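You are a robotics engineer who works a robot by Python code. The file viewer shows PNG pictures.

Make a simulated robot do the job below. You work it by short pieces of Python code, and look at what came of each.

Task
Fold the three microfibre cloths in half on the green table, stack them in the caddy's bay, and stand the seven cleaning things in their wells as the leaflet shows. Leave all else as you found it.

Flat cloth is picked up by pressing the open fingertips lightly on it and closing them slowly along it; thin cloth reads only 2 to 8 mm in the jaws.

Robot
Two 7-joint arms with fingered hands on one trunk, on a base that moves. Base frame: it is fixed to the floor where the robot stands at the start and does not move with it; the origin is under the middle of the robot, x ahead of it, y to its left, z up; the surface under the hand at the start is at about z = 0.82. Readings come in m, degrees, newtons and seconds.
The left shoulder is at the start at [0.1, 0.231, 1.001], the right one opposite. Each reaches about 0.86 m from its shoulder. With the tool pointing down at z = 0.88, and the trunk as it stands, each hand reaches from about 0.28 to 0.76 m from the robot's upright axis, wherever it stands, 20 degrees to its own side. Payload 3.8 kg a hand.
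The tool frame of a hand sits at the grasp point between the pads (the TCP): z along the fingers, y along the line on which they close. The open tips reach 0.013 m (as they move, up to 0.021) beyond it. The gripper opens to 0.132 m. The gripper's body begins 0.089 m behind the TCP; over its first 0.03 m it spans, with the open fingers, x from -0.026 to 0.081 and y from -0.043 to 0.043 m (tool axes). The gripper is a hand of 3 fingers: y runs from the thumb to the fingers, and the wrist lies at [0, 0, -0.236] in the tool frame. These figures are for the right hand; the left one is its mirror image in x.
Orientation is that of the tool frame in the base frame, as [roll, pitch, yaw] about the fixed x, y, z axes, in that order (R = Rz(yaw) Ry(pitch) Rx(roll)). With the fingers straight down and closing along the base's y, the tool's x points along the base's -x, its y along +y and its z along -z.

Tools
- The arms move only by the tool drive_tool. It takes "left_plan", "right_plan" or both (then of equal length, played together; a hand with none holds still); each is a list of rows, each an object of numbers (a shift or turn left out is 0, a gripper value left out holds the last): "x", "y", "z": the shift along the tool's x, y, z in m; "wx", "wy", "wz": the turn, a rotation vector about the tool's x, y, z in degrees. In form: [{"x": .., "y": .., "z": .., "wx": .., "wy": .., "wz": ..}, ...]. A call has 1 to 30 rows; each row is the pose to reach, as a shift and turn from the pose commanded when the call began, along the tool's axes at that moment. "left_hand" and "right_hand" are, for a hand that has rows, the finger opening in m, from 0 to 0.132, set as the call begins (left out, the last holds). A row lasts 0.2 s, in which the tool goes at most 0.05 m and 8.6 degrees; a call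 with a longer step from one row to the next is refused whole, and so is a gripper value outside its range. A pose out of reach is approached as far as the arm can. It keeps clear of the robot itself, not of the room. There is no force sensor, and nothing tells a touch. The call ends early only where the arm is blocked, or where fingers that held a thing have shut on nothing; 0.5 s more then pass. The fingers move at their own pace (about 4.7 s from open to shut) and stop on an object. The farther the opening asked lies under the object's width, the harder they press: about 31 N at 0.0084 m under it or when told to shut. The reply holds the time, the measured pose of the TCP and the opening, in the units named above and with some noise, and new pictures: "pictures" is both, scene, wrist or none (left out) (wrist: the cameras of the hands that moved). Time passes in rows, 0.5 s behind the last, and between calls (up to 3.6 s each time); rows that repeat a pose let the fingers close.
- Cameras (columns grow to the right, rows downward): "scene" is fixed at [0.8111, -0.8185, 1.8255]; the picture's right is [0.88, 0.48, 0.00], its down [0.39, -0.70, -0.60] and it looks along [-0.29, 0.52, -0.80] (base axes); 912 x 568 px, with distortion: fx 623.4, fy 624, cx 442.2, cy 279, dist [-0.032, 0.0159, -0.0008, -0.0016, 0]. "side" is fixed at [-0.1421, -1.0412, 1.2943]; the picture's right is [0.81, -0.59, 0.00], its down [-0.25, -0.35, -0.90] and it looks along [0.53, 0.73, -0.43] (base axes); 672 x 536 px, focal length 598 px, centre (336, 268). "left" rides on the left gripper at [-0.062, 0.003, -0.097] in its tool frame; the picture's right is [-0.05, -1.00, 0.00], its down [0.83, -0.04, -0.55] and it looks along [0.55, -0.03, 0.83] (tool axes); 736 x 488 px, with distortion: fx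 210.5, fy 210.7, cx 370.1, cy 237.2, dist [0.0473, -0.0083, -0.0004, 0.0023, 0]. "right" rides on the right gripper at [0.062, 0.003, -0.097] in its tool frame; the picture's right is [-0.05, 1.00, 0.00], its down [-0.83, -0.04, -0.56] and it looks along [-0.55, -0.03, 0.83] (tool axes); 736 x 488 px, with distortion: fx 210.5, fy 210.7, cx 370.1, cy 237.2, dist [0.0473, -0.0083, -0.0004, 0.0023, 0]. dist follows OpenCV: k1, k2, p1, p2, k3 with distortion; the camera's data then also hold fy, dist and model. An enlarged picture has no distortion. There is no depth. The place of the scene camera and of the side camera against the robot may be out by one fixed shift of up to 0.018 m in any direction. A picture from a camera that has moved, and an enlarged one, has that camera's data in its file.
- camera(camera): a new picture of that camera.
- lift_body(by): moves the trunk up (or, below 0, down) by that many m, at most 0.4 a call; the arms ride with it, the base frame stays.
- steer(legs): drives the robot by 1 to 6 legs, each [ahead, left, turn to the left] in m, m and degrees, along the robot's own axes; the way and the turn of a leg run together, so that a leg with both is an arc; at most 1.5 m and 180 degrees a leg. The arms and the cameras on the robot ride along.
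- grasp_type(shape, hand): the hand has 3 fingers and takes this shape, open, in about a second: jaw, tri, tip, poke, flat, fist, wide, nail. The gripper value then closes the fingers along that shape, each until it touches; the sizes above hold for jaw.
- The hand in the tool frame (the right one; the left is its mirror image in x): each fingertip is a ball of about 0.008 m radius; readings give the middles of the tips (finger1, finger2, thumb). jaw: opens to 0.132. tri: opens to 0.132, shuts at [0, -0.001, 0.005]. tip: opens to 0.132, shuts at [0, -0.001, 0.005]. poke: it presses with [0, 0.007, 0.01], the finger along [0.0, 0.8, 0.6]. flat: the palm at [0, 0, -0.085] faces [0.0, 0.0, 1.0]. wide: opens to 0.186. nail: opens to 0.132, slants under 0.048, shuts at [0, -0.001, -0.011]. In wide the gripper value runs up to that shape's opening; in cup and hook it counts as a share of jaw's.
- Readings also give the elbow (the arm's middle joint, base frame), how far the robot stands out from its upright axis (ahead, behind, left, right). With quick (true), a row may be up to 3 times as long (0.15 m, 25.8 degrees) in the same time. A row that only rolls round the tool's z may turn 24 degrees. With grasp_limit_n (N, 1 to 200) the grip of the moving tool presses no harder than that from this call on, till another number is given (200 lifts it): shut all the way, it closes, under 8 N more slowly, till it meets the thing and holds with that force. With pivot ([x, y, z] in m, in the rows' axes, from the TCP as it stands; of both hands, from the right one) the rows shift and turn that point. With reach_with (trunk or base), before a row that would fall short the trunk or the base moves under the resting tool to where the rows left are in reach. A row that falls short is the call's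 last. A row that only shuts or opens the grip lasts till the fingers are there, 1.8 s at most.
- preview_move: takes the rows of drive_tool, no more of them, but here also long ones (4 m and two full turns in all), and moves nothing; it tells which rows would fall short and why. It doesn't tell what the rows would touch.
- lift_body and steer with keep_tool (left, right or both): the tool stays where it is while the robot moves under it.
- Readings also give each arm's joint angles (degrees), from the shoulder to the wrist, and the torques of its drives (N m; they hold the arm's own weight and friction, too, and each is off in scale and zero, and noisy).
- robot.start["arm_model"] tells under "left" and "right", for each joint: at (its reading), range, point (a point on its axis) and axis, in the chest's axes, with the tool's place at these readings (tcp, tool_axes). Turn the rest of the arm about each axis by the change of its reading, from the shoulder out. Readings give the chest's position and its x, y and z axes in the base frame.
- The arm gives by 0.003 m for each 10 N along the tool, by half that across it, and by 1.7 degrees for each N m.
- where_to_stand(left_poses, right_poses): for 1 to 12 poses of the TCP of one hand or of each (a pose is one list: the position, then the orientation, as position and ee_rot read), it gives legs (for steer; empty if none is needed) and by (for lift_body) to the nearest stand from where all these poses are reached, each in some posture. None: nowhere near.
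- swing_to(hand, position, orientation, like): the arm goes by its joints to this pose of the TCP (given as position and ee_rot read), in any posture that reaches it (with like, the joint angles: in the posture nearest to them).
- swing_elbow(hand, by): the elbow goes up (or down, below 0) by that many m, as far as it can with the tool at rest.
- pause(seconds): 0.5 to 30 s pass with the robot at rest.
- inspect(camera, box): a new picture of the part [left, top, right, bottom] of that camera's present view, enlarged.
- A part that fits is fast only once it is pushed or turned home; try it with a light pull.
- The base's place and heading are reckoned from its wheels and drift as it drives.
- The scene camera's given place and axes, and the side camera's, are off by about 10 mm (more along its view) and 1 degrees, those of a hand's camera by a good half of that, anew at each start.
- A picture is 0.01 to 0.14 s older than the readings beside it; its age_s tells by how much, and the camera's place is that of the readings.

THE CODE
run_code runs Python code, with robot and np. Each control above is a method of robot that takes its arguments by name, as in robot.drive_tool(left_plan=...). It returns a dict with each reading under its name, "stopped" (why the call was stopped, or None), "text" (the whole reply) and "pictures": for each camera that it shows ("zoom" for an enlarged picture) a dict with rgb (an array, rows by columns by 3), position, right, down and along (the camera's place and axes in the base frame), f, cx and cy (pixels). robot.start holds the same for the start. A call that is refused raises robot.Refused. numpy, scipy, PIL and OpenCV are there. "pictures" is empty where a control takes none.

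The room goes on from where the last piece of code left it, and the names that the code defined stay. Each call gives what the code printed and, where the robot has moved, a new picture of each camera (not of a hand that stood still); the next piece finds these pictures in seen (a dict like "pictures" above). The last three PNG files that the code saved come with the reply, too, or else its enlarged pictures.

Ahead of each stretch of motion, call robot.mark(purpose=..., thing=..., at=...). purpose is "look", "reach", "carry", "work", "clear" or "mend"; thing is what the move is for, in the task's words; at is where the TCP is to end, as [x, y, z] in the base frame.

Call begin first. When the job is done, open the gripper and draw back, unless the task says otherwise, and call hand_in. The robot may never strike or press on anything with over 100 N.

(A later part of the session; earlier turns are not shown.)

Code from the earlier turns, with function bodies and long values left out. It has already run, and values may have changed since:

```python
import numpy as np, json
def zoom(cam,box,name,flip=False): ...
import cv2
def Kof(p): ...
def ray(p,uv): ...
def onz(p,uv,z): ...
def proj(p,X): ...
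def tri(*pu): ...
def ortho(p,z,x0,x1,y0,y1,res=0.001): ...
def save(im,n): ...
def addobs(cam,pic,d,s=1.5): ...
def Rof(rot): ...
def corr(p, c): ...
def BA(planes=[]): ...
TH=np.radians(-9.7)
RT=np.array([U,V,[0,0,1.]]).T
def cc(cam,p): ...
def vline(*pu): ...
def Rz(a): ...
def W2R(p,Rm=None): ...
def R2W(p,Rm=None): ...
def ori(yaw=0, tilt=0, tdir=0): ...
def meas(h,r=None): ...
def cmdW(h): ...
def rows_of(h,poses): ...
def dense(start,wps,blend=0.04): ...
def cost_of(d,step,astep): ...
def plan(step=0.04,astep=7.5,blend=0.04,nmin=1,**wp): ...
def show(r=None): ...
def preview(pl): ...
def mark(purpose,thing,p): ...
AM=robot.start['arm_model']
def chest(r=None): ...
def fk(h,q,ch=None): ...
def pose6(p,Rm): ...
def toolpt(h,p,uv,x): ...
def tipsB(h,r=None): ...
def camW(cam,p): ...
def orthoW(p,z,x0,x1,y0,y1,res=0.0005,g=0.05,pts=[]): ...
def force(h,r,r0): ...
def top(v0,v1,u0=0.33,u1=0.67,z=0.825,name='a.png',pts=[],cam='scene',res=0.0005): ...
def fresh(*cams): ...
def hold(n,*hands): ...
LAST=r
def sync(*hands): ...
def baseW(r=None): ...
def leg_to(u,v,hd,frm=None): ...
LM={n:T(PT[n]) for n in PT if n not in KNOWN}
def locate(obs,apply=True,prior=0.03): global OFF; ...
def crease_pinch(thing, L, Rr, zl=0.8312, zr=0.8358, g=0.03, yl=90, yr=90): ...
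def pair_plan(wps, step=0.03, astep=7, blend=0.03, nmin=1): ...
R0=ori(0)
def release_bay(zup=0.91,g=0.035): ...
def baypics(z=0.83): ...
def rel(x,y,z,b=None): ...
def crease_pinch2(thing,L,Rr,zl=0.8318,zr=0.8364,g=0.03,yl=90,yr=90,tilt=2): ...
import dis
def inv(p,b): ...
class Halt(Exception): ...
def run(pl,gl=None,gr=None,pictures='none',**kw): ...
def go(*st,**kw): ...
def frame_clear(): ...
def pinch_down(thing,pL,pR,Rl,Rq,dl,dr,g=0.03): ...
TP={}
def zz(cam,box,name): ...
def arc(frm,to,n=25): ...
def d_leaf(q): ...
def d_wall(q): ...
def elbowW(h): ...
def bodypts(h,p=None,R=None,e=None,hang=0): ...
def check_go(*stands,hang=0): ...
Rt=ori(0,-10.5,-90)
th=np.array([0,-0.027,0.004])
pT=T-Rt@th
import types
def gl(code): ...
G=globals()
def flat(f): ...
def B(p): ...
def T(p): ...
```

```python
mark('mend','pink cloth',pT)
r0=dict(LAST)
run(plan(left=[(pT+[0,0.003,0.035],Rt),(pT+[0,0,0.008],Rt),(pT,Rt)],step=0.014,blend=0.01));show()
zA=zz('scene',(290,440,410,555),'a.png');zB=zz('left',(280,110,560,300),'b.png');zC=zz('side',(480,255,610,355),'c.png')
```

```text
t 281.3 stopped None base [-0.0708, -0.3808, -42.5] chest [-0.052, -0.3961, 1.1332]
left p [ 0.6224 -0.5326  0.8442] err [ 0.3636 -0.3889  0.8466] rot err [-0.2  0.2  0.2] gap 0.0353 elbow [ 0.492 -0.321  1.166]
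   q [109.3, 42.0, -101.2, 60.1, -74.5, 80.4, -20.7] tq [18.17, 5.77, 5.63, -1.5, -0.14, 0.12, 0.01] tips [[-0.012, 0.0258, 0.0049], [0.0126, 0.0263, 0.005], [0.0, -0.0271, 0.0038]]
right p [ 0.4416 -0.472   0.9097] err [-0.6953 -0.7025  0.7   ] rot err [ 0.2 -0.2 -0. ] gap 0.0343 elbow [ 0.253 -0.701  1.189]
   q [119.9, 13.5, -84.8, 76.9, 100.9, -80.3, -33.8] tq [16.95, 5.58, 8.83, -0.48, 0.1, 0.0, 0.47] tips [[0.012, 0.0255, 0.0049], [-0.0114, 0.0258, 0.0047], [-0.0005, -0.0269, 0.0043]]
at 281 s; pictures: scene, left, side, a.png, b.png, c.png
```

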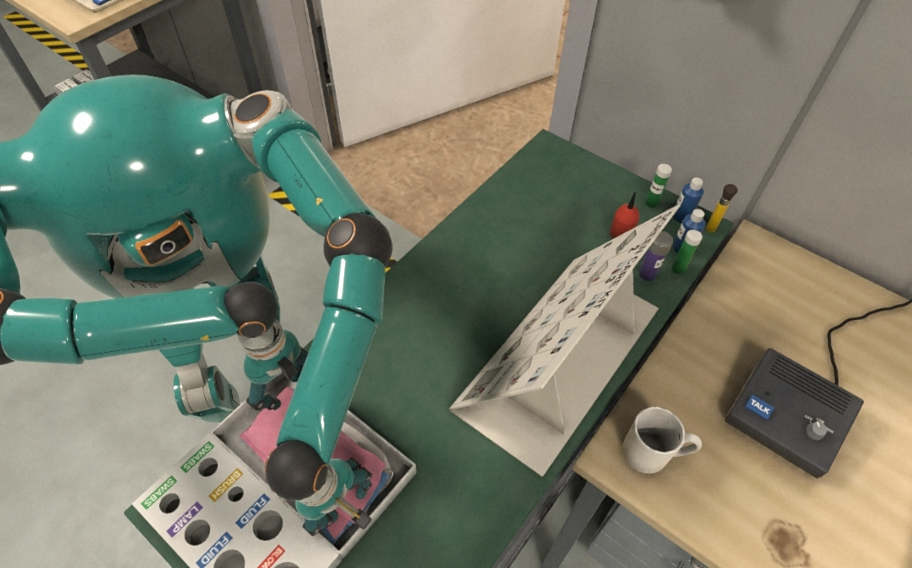

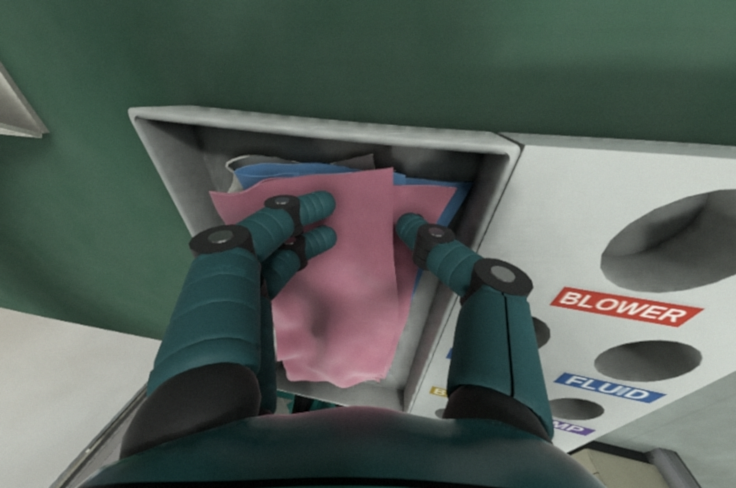

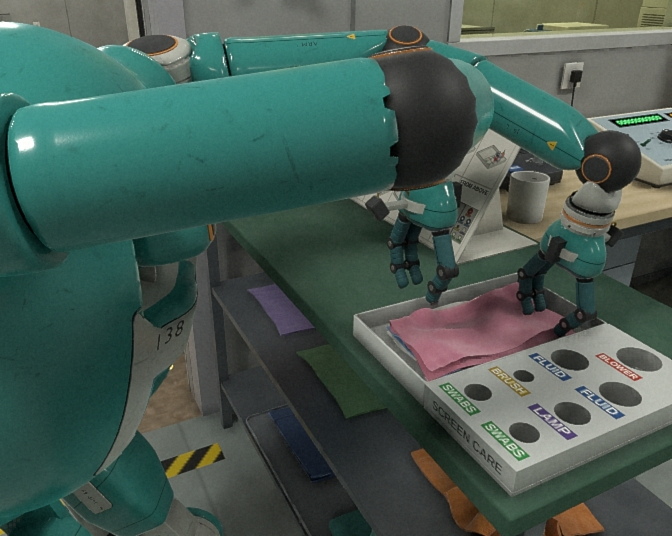

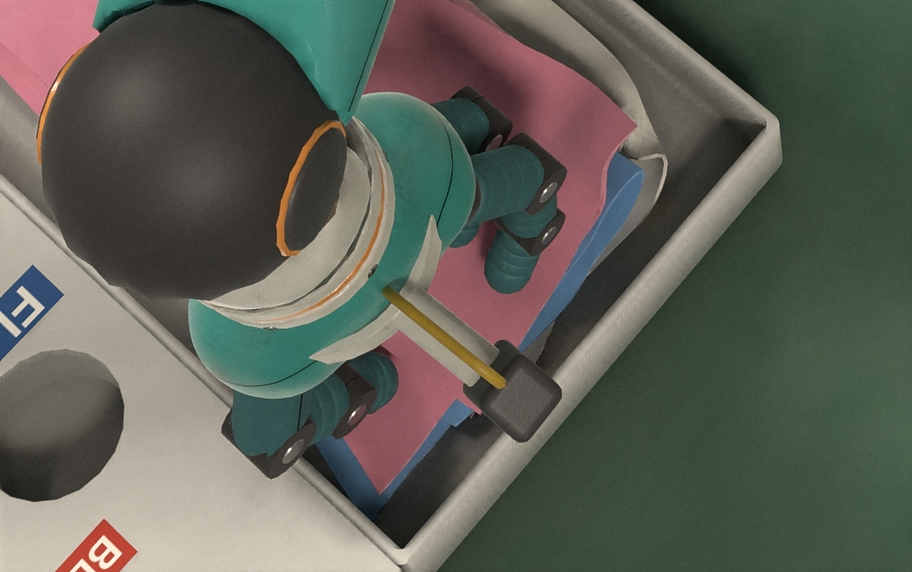

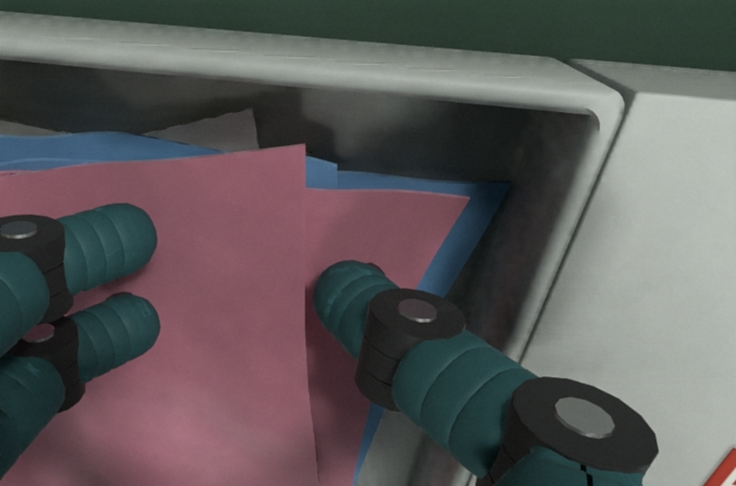

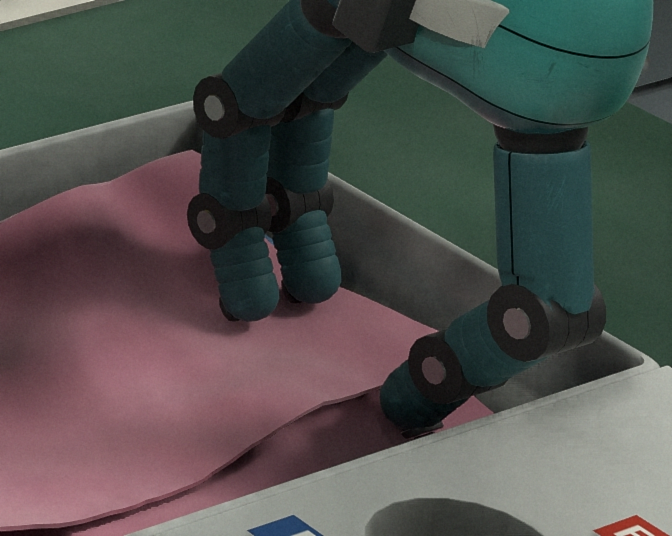

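```python
Rt2=ori(0,-9.2,-90); thT=np.array([0.622,-0.558,0.8340]); p0=thT-Rt2@th
sh=[min(0.0095,0.0027*(i+1)) for i in range(5)]
mark('mend','pink cloth',p0)
run({'left':[(p0,Rt2)]})
run({'left':[(p0-s_*Rt2[:,1],Rt2) for s_ in sh]},gl=0.016);show()
zA=zz('scene',(290,440,410,555),'a.png');zB=zz('left',(220,110,560,330),'b.png');zC=zz('side',(480,255,610,355),'c.png')
```

```text
t 283.5 stopped None base [-0.0708, -0.3807, -42.5] chest [-0.052, -0.3961, 1.1332]
left p [ 0.6221 -0.5417  0.8415] err [ 0.0775 -0.3452  0.7535] rot err [ 0.  -0.1  0.1] gap 0.0109 elbow [ 0.49  -0.326  1.163]
   q [108.9, 41.1, -100.7, 59.2, -74.6, 79.5, -20.7] tq [18.29, 5.34, 5.56, -1.38, -0.15, 0.04, -0.02] tips [[-0.0113, 0.0095, 0.0028], [0.0118, 0.0078, 0.0033], [0.0002, -0.0059, 0.0005]]
right p [ 0.4416 -0.4719  0.9096] err [-0.7152 -0.6045  0.6   ] rot err [ 0.2 -0.2 -0. ] gap 0.0343 elbow [ 0.253 -0.701  1.189]
   q [119.8, 13.5, -84.8, 76.9, 100.9, -80.3, -33.8] tq [17.12, 5.11, 8.23, -0.54, 0.13, 0.0, 0.35] tips [[0.012, 0.0255, 0.0049], [-0.0114, 0.0258, 0.0047], [-0.0005, -0.0269, 0.0043]]
at 284 s; pictures: scene, left, side, a.png, b.png, c.png
```

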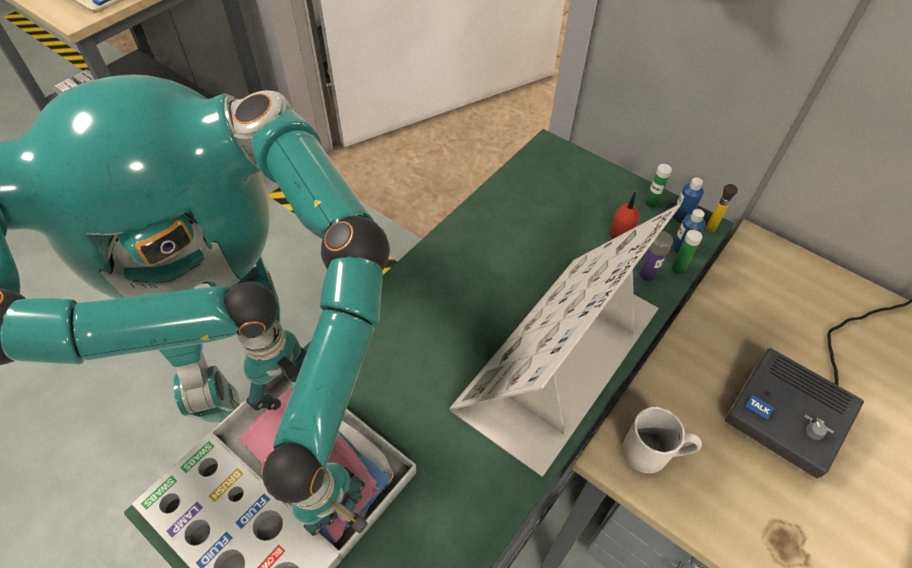

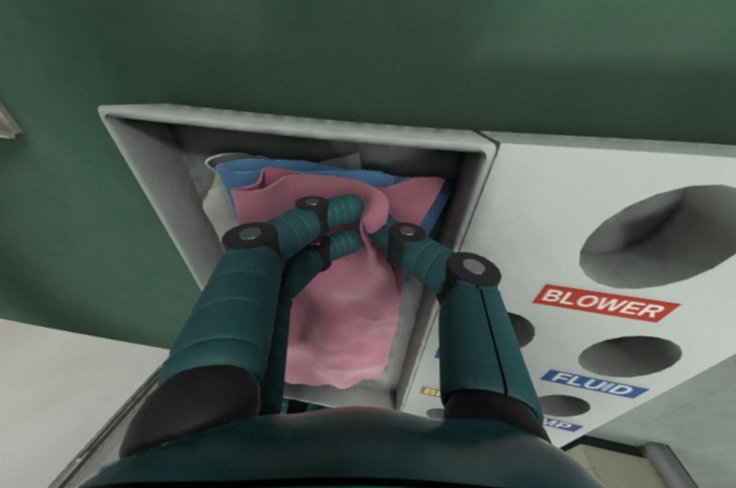

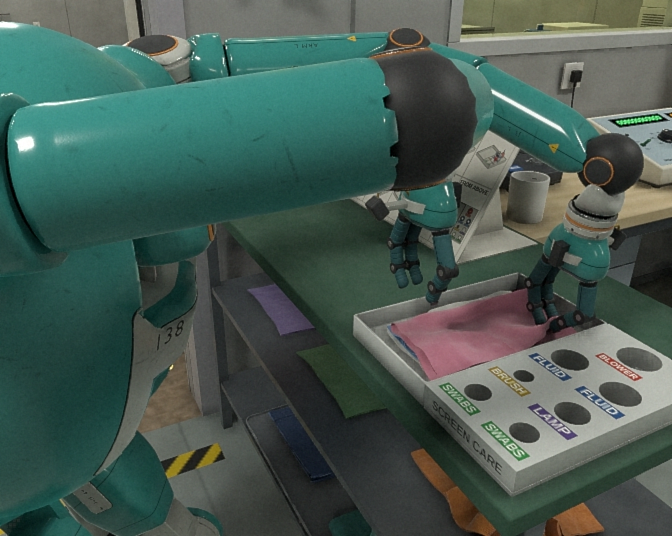

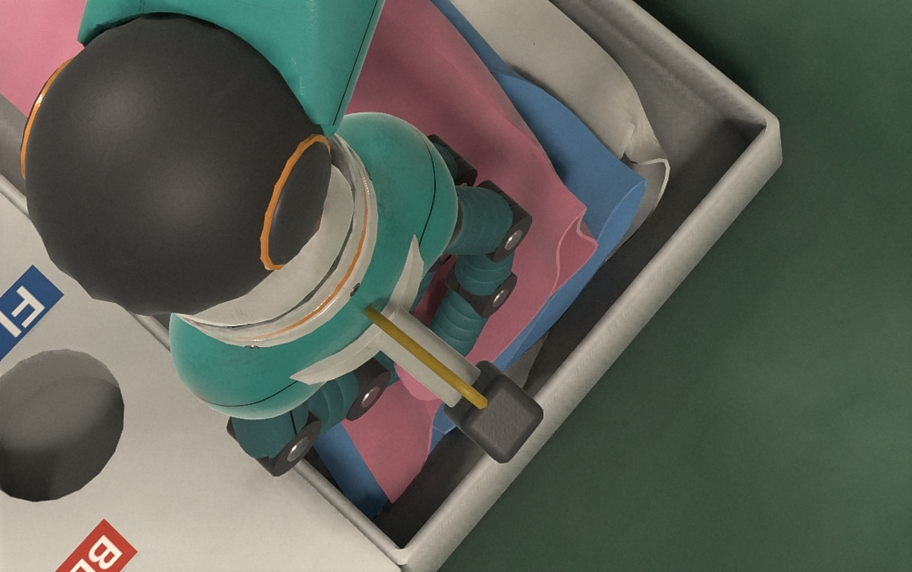

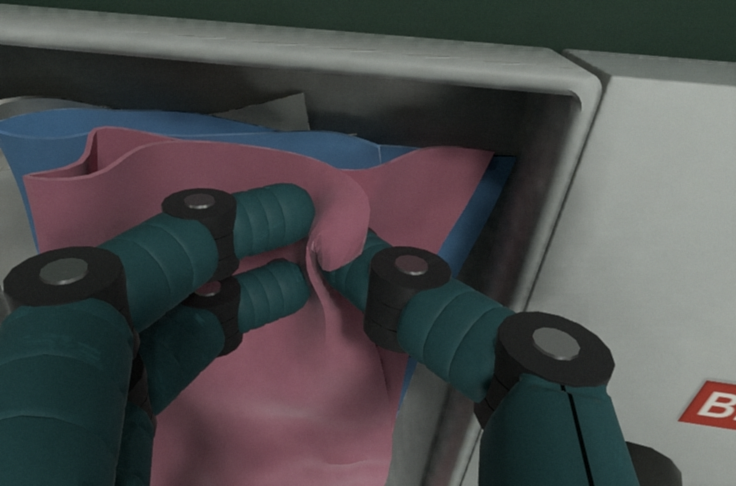

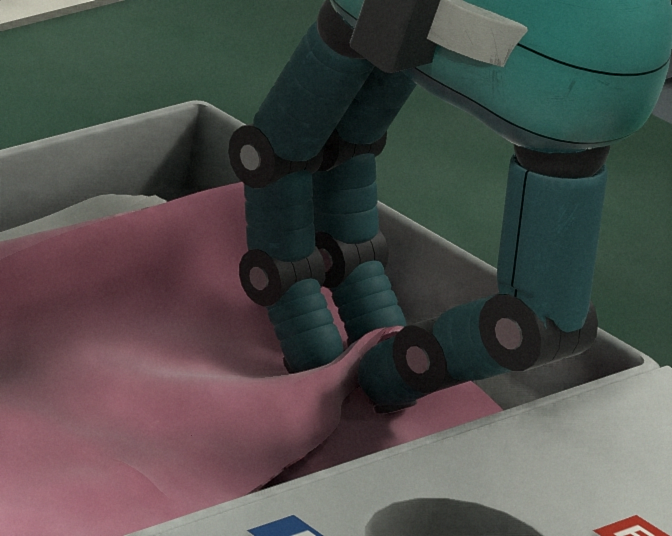

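```python
q0=cmdW('left')[0]
run(plan(left=[(q0+[0.002,-0.003,0.008],ori(0,-4,-90)),(q0+[0.004,-0.009,0.014],ori(0,2,-90))],step=0.006,astep=4,blend=0.003))
q1=cmdW('left')[0];Rq_=cmdW('left')[1]
mark('clear','pink cloth',(0.61,-0.55,0.915))
run({'left':[(q1+[0,-0.0012*(i+1),0.003*(i+1)],Rq_) for i in range(4)]+[(q1+[0,-0.007,0.02],Rq_),(q1+[-0.002,-0.009,0.035],Rq_),(q1+[-0.008,-0.006,0.055],R0)]},gl=0.03);show()
baypics(0.836)
```

```text
t 287.2 stopped None base [-0.0708, -0.3808, -42.5] chest [-0.0518, -0.3962, 1.1331]
left p [ 0.6187 -0.5567  0.9108] err [ 0.6908 -0.3192  1.0535] rot err [ 0.  -0.2  0.2] gap 0.031 elbow [ 0.496 -0.289  1.2  ]
   q [113.4, 49.3, -95.7, 68.2, -72.7, 78.0, -18.7] tq [17.58, 3.84, 6.48, -1.81, -0.02, 0.02, -0.05] tips [[-0.0117, 0.022, 0.0052], [0.0122, 0.0237, 0.0052], [-0.0002, -0.0236, 0.0038]]
right p [ 0.4417 -0.4722  0.9094] err [-0.5575 -0.8786  0.4   ] rot err [ 0.2 -0.2 -0. ] gap 0.0343 elbow [ 0.253 -0.701  1.189]
   q [119.8, 13.5, -84.8, 76.9, 100.9, -80.3, -33.8] tq [17.29, 5.09, 8.96, -0.34, 0.09, -0.01, 0.47] tips [[0.012, 0.0255, 0.0049], [-0.0114, 0.0258, 0.0047], [-0.0005, -0.0269, 0.0043]]
at 287 s; pictures: scene, left, side, c.png, a.png, b.png
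```

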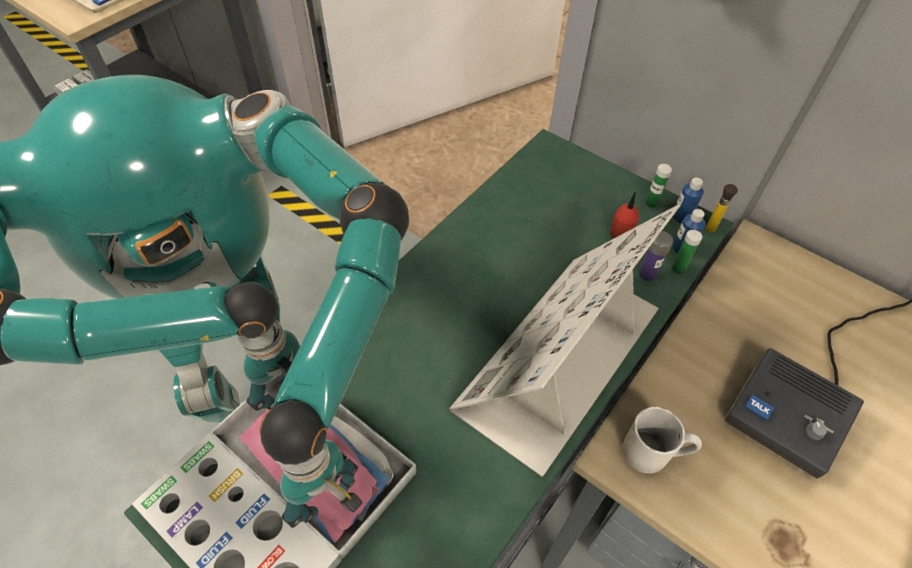

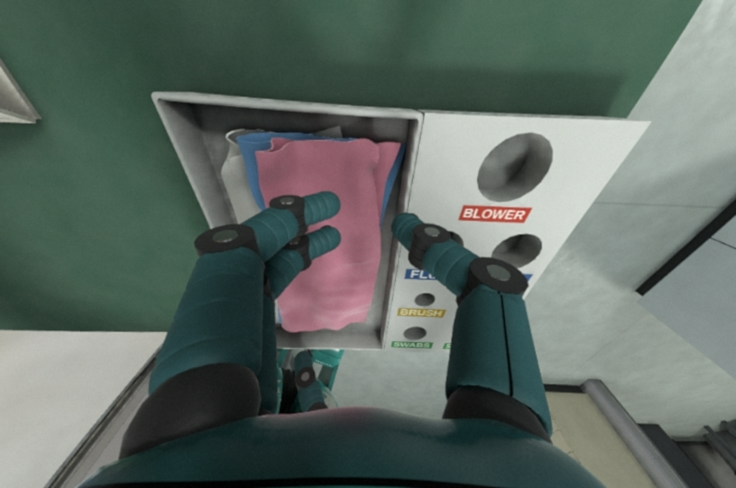

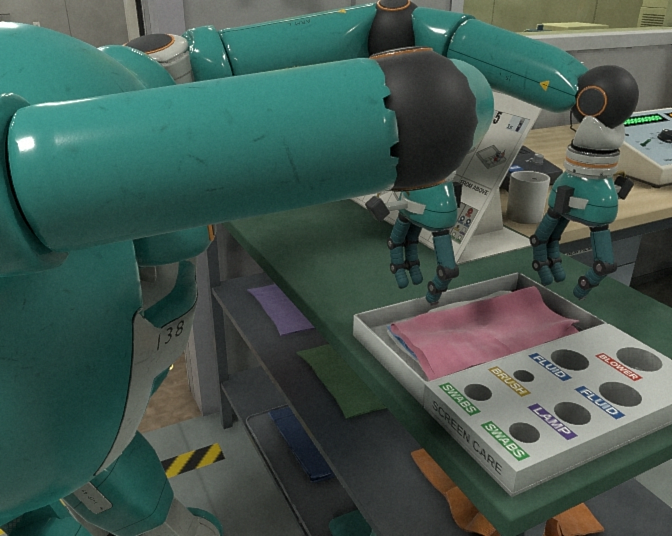

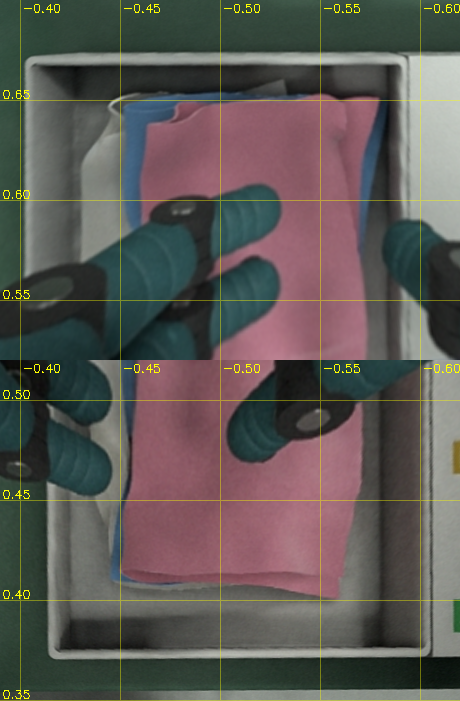

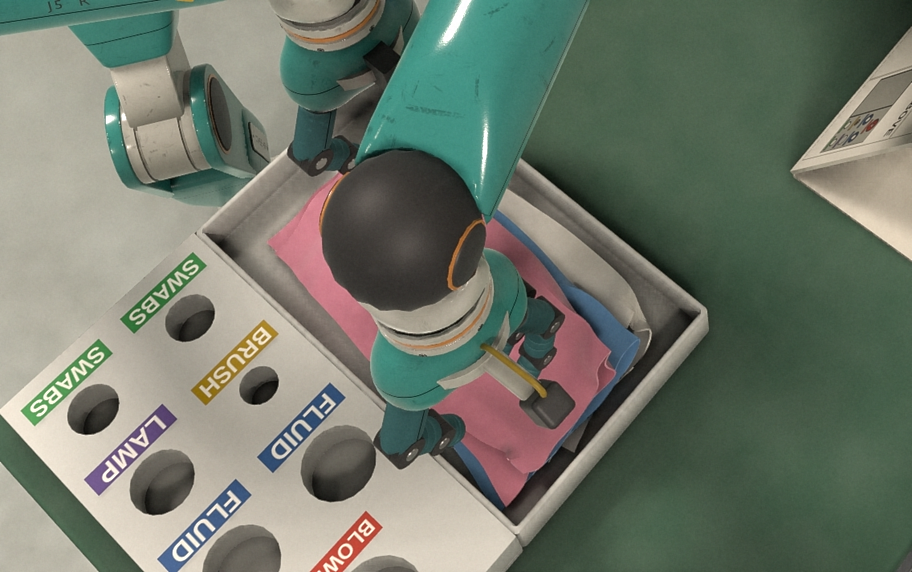

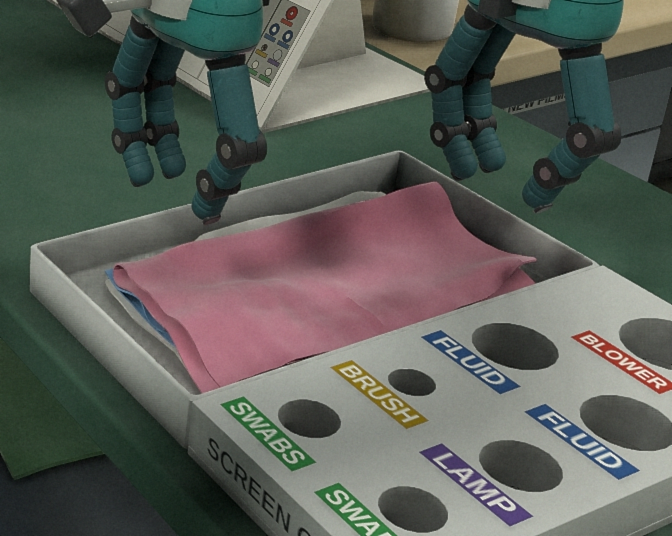

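```python
zA=zz('scene',(310,440,410,545),'a.png');zB=zz('left',(215,105,425,235),'b.png');zC=zz('side',(480,265,600,345),'c.png')
```

```text
at 287 s; pictures: a.png, b.png, c.png
```

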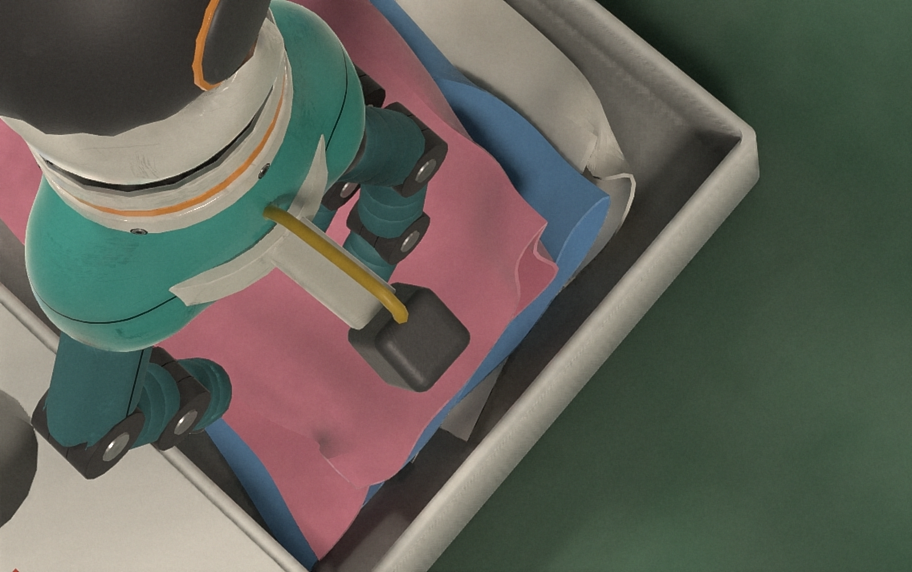

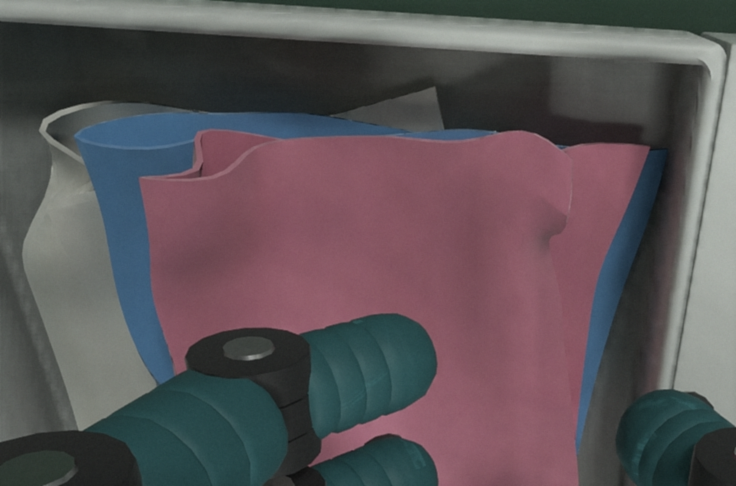

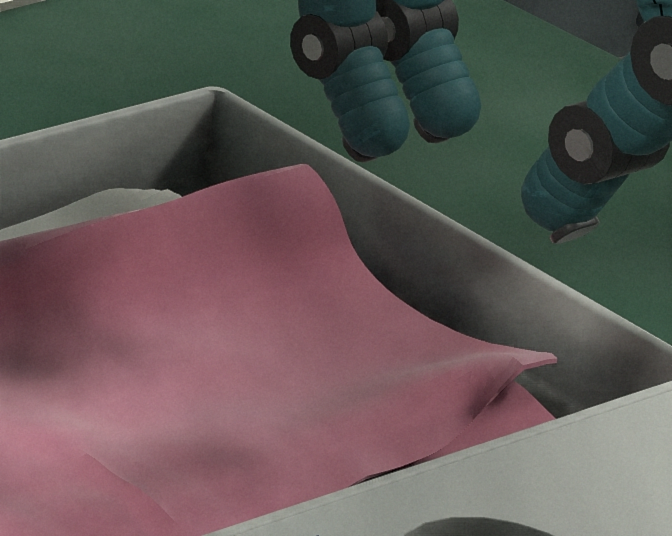

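```python
print('crease end',tri((zA,(546,222)),(zB,(140,178)),(zC,(303,165))))
l1,r1,s1=TP['l1'],TP['r1'],TP['s1']
print('blower',tri((l1,(436,226)),(s1,(290,175))))
print('lamp',tri((l1,(550,355)),(r1,(198,217)),(s1,(403,363))))
print('swB',tri((r1,(210,277)),(s1,(531,349))))
print('flB',tri((r1,(313,342)),(s1,(549,260))))
print('brush',tri((r1,(347,440)),(s1,(684,155))))
for n_,uv in (('swA',(413,77)),('flA',(546,131))): print(n_,onz(s1,uv,0.926))
print(AM['left'].keys() if 'left' in AM else AM.keys())
am=robot.start['arm_model']['right']
print(am)
```

```text
crease end (array([ 0.6444, -0.4795,  0.865 ]), [0.0012, 0.0013, 0.0002])
blower (array([0.6736, 0.244 , 0.9471]), [0.001, 0.001])
lamp (array([0.7697, 0.1825, 0.9322]), [0.0003, 0.0016, 0.0018])
swB (array([0.8115, 0.2329, 0.9261]), [0.0025, 0.0025])
flB (array([0.7933, 0.291 , 0.9279]), [0.0012, 0.0012])
brush (array([0.8172, 0.3769, 0.944 ]), [0.0033, 0.0033])
swA [0.6826 0.3693 0.926 ]
flA [0.7528 0.3757 0.926 ]
dict_keys(['at', 'range', 'point', 'axis', 'slides', 'tcp', 'tool_axes'])
{'at': [155.82, 62.2, -70.95, 109.77, 131.46, -103.73, -0.54], 'range': [[-66.0, 170.0], [-23.0, 147.0], [-147.0, 147.0], [2.0, 144.0], [-164.0, 164.0], [-115.0, 115.0], [-172.0, 172.0]], 'point': [[0.02, -0.1739, 0.0], [0.0284, -0.2314, 0.0373], [0.0564, -0.2783, 0.1171], [0.121, -0.3624, 0.3185], [0.1173, -0.2748, 0.366], [0.093, -0.0781, 0.4071], [0.1235, -0.0782, 0.3614]], 'axis': [[0.0, -0.9553, 0.2955], [0.9123, -0.121, -0.3913], [0.2895, -0.485, 0.8252], [-0.9569, -0.1683, 0.2368], [-0.1205, 0.9716, 0.2035], [0.8317, -0.0131, 0.5551], [0.5551, -0.0012, -0.8318]], 'slides': [False, False, False, False, False, False, False], 'tcp': [0.2242, -0.0784, 0.2106], 'tool_axes': [[-0.8318, 0.0038, -0.5551], [0.0038, 1.0, 0.0011],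 [0.5551, -0.0012, -0.8318]]}
at 287 s; pictures: none, as the robot has not moved
```

```python
def circ(c,r,z,n=48):
    a=np.linspace(0,2*np.pi,n);return np.stack([c[0]+r*np.cos(a),c[1]+r*np.sin(a),np.full(n,z)],1)
def overlay(cam,items,name,scale=1,col=(0,255,255)):
    im=np.ascontiguousarray(cam['rgb']).copy()
    if scale!=1: im=cv2.resize(im,None,fx=scale,fy=scale,interpolation=cv2.INTER_CUBIC)
    for c,r,z in items:
        P_=circ(c,r,z)
        if ((P_-cam['position'])@cam['along']).min()<0.01: continue
        uv=proj(cam,P_); uv=(uv+0.5)*scale-0.5
        cv2.polylines(im,[np.round(uv*16).astype(np.int32)],True,col,1,cv2.LINE_AA,4)
    if name: save(im,name)
    return im
OBJ={'blower':dict(c=[0.6736,0.2455],rings=[(0.0235,0.822),(0.0235,0.884),(0.011,0.908),(0.002,0.947)]),
 'lamp':dict(c=[0.7697,0.1825],rings=[(0.016,0.822),(0.018,0.905),(0.018,0.932)]),
 'swB':dict(c=[0.812,0.2335],rings=[(0.013,0.822),(0.0135,0.91),(0.0135,0.926)]),
 'flB':dict(c=[0.7935,0.2915],rings=[(0.02,0.822),(0.02,0.895),(0.0105,0.91),(0.0105,0.927)]),
 'brush':dict(c=[0.8172,0.3769],rings=[(0.0095,0.822),(0.0095,0.902),(0.012,0.944)]),
 'swA':dict(c=[0.6826,0.3693],rings=[(0.013,0.822),(0.0135,0.91),(0.0135,0.926)]),
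 'flA':dict(c=[0.7528,0.3757],rings=[(0.02,0.822),(0.02,0.895),(0.0105,0.91),(0.0105,0.927)])}
def allrings(keys=None): return [(o['c'],r,z) for k,o in OBJ.items() if keys is None or k in keys for r,z in o['rings']]
overlay(s1,allrings(),'a.png',1.5);overlay(l1,allrings(),'b.png',1.5);overlay(r1,allrings(),'c.png',1.5)
```

```text
at 287 s; pictures: a.png, b.png, c.png
```

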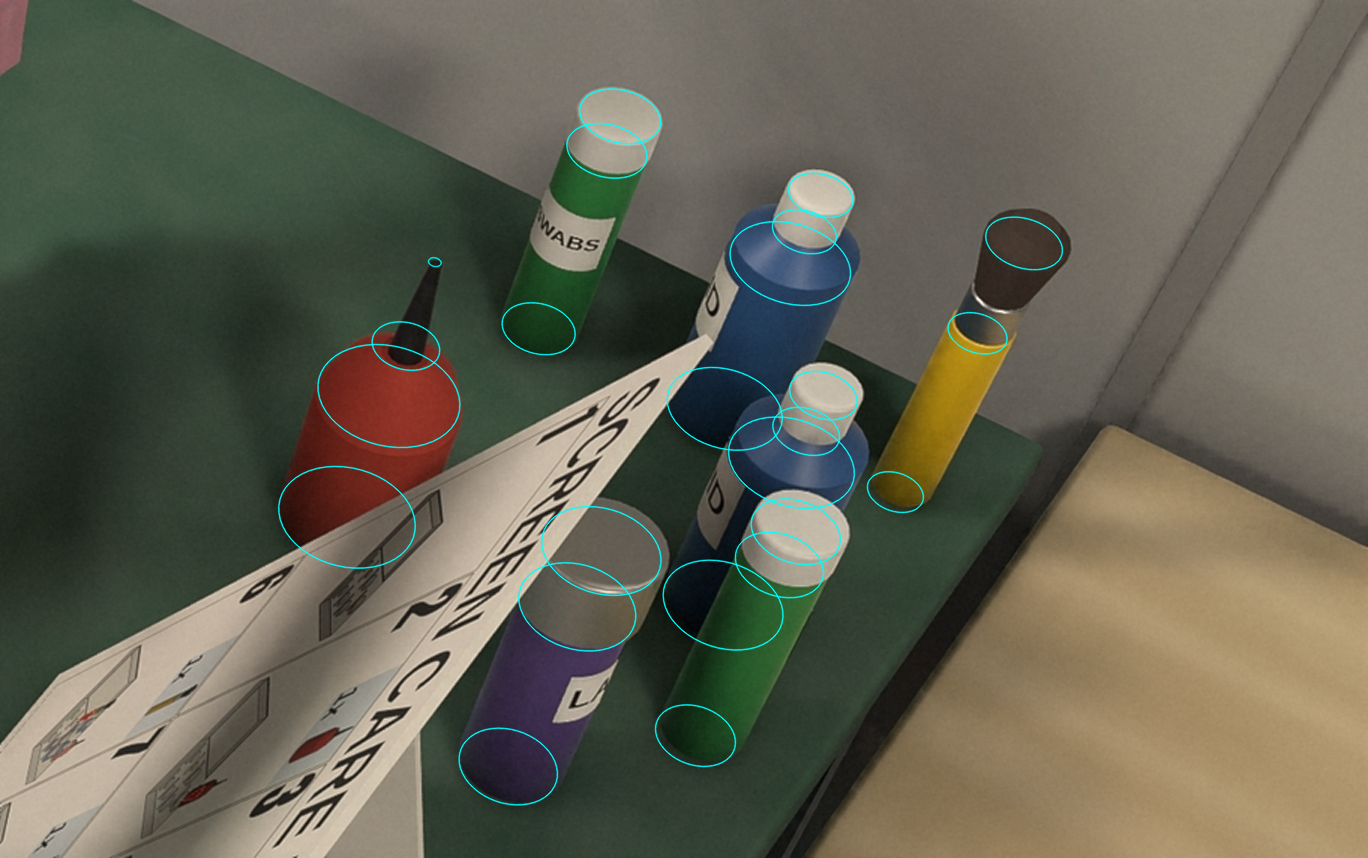

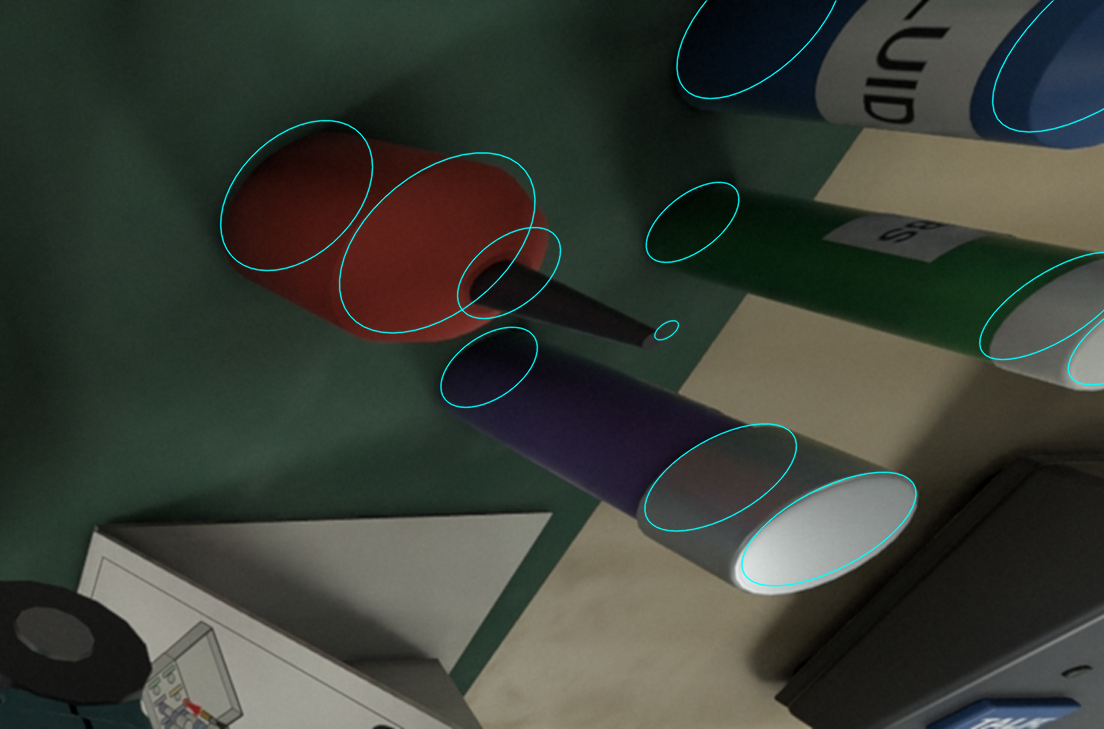

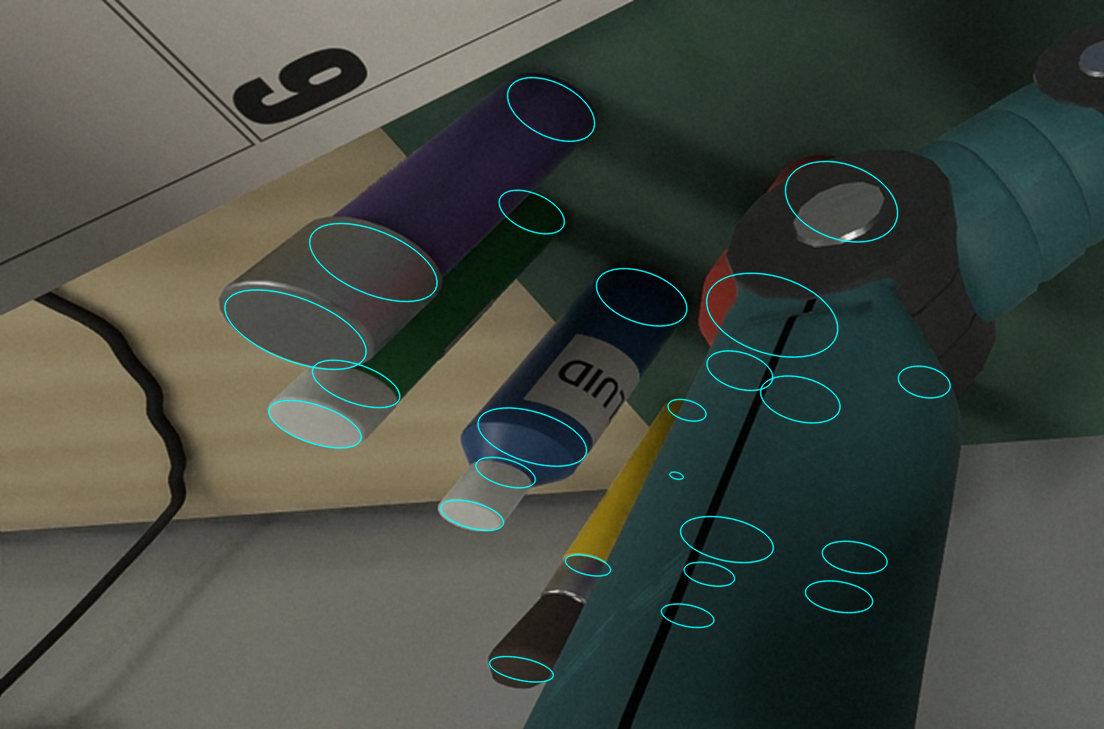

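```python
OBJ={'blower':dict(c=[0.6736,0.2457],r=0.0235,rings=[(0.0235,0.822),(0.0235,0.884),(0.011,0.905),(0.002,0.946)]),
 'lamp':dict(c=[0.7702,0.1838],r=0.0168,rings=[(0.0168,0.822),(0.0195,0.904),(0.019,0.932)]),
 'swB':dict(c=[0.8128,0.2368],r=0.013,rings=[(0.013,0.822),(0.0138,0.91),(0.0135,0.926)]),
 'flB':dict(c=[0.794,0.2935],r=0.0208,rings=[(0.0208,0.822),(0.0208,0.900),(0.0105,0.91),(0.0105,0.927)]),
 'brush':dict(c=[0.8178,0.3785],r=0.0095,rings=[(0.0095,0.822),(0.0095,0.90),(0.013,0.942)]),
 'swA':dict(c=[0.6826,0.3693],r=0.013,rings=[(0.013,0.822),(0.0138,0.91),(0.0135,0.926)]),
 'flA':dict(c=[0.7528,0.3757],r=0.0208,rings=[(0.0208,0.822),(0.0208,0.900),(0.0105,0.91),(0.0105,0.927)])}
WR={'hSi':0.015,'hSo':0.015,'hB':0.0115,'hL':0.019,'hFi':0.0228,'hFo':0.0228,'hBl':0.0255}
w1=zz('scene',(140,440,310,568),'a.png');overlay(w1,[(LM[k],r,0.856) for k,r in WR.items()],'a.png',1.5)
w2=zz('left',(400,110,600,350),'b.png');overlay(w2,[(LM[k],r,0.856) for k,r in WR.items()],'b.png',1.5)
w3=zz('side',(440,330,672,460),'c.png');overlay(w3,[(LM[k],r,0.856) for k,r in WR.items()],'c.png',1.5)
```

```text
at 287 s; pictures: a.png, b.png, c.png
```

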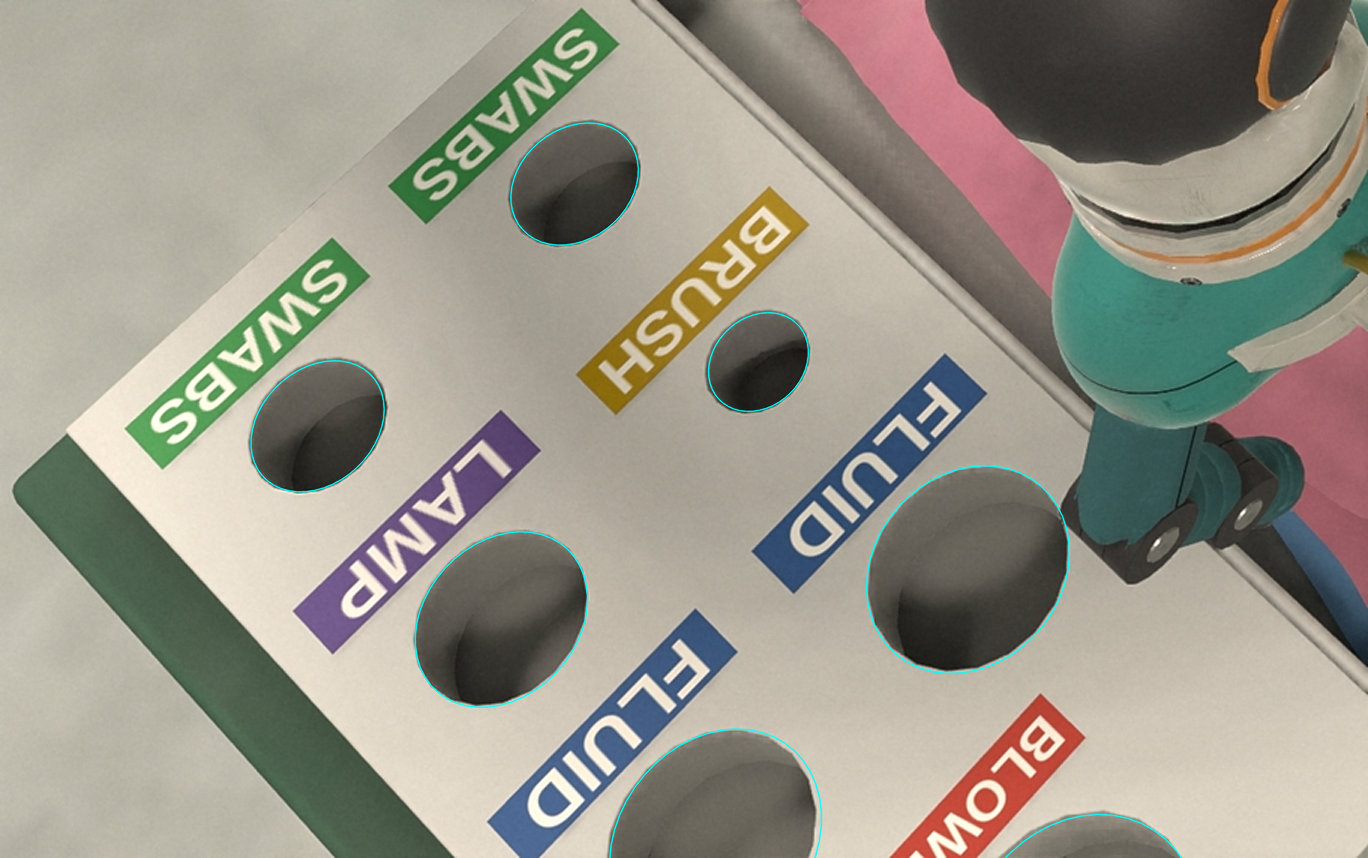

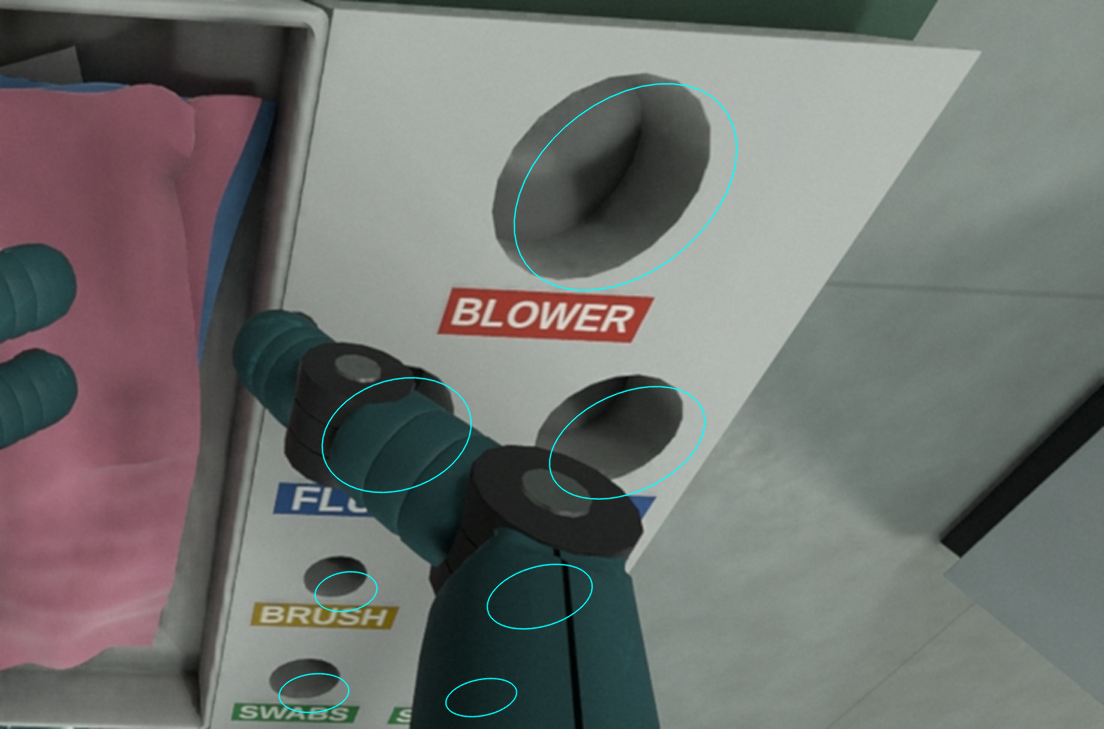

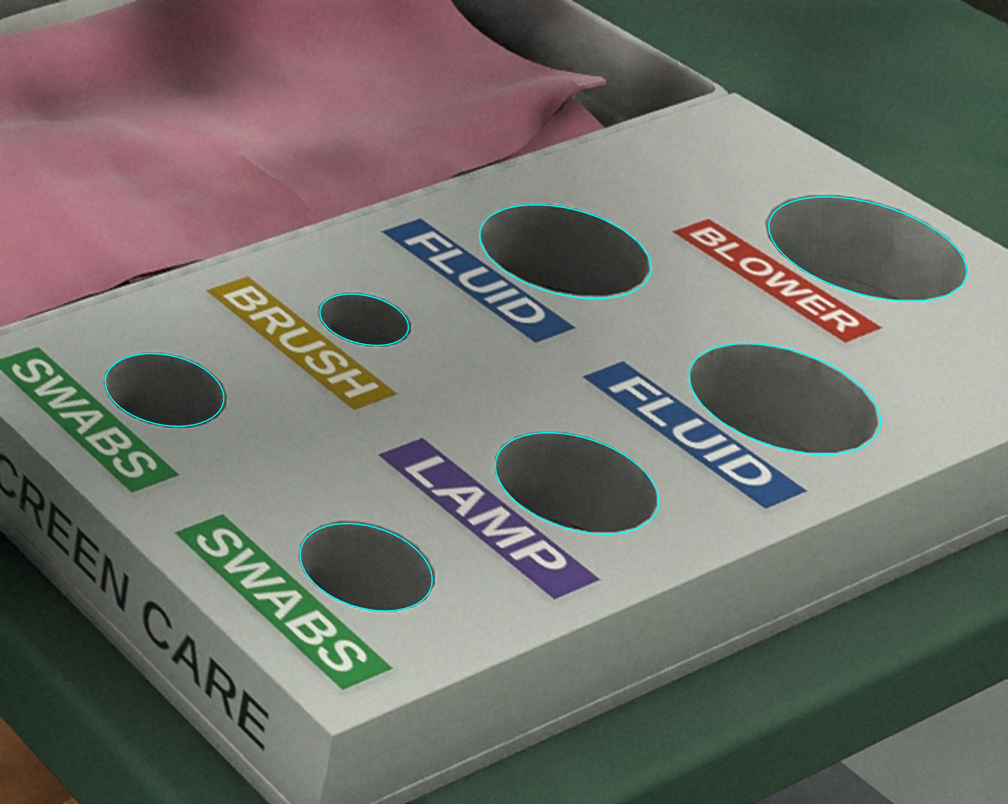

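```python
def cam_in_robot(cam,b):
    c_=dict(cam);A_=Rz(-b[2]);c_['position']=A_@(cam['position']-[b[0],b[1],0])
    for k in('right','down','along'): c_[k]=A_@cam[k]
    return c_
csd=camW('side',seen['side']);csc=camW('scene',seen['scene'])
b1=(0.068,-0.051,20.7);b2=(0.004,0.094,-12.7);b3=(-0.007,-0.3985,-32.4)
print('right knee outer disc',tri((cam_in_robot(csd,b1),(188,462)),(cam_in_robot(csd,b2),(111,458))))
print('knee centre',tri((cam_in_robot(csc,b2),(345,280)),(cam_in_robot(csc,b3),(190,390))))
print('with side',tri((cam_in_robot(csd,b1),(188,462)),(cam_in_robot(csc,b2),(331,290)),(cam_in_robot(csd,b2),(111,458))))
# shelf front edge under the table, seen by the side camera, assuming u=0.37
from scipy.optimize import brentq
def on_u(cam,uv,u):
    z=brentq(lambda z:onz(cam,uv,z)[0]-u,0.0,1.2);return onz(cam,uv,z)
print('shelf',on_u(csd,(213,290),0.375),on_u(csd,(300,410),0.375))
print(baseW())
zoom('scene',(0,40,330,440),'a.png')
```

```text
right knee outer disc (array([ 0.0715, -0.1198,  0.4148]), [0.0076, 0.0076])
knee centre (array([ 0.0598, -0.1048,  0.4056]), [0.0035, 0.0035])
with side (array([ 0.0723, -0.1442,  0.4273]), [0.019, 0.0178, 0.002])
shelf [0.375  0.343  0.5231] [ 0.375  -0.2253  0.5447]
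(np.float64(0.001633136644809817), np.float64(-0.38989102117481295), np.float64(-31.016633141990322))
at 287 s; pictures: a.png
```

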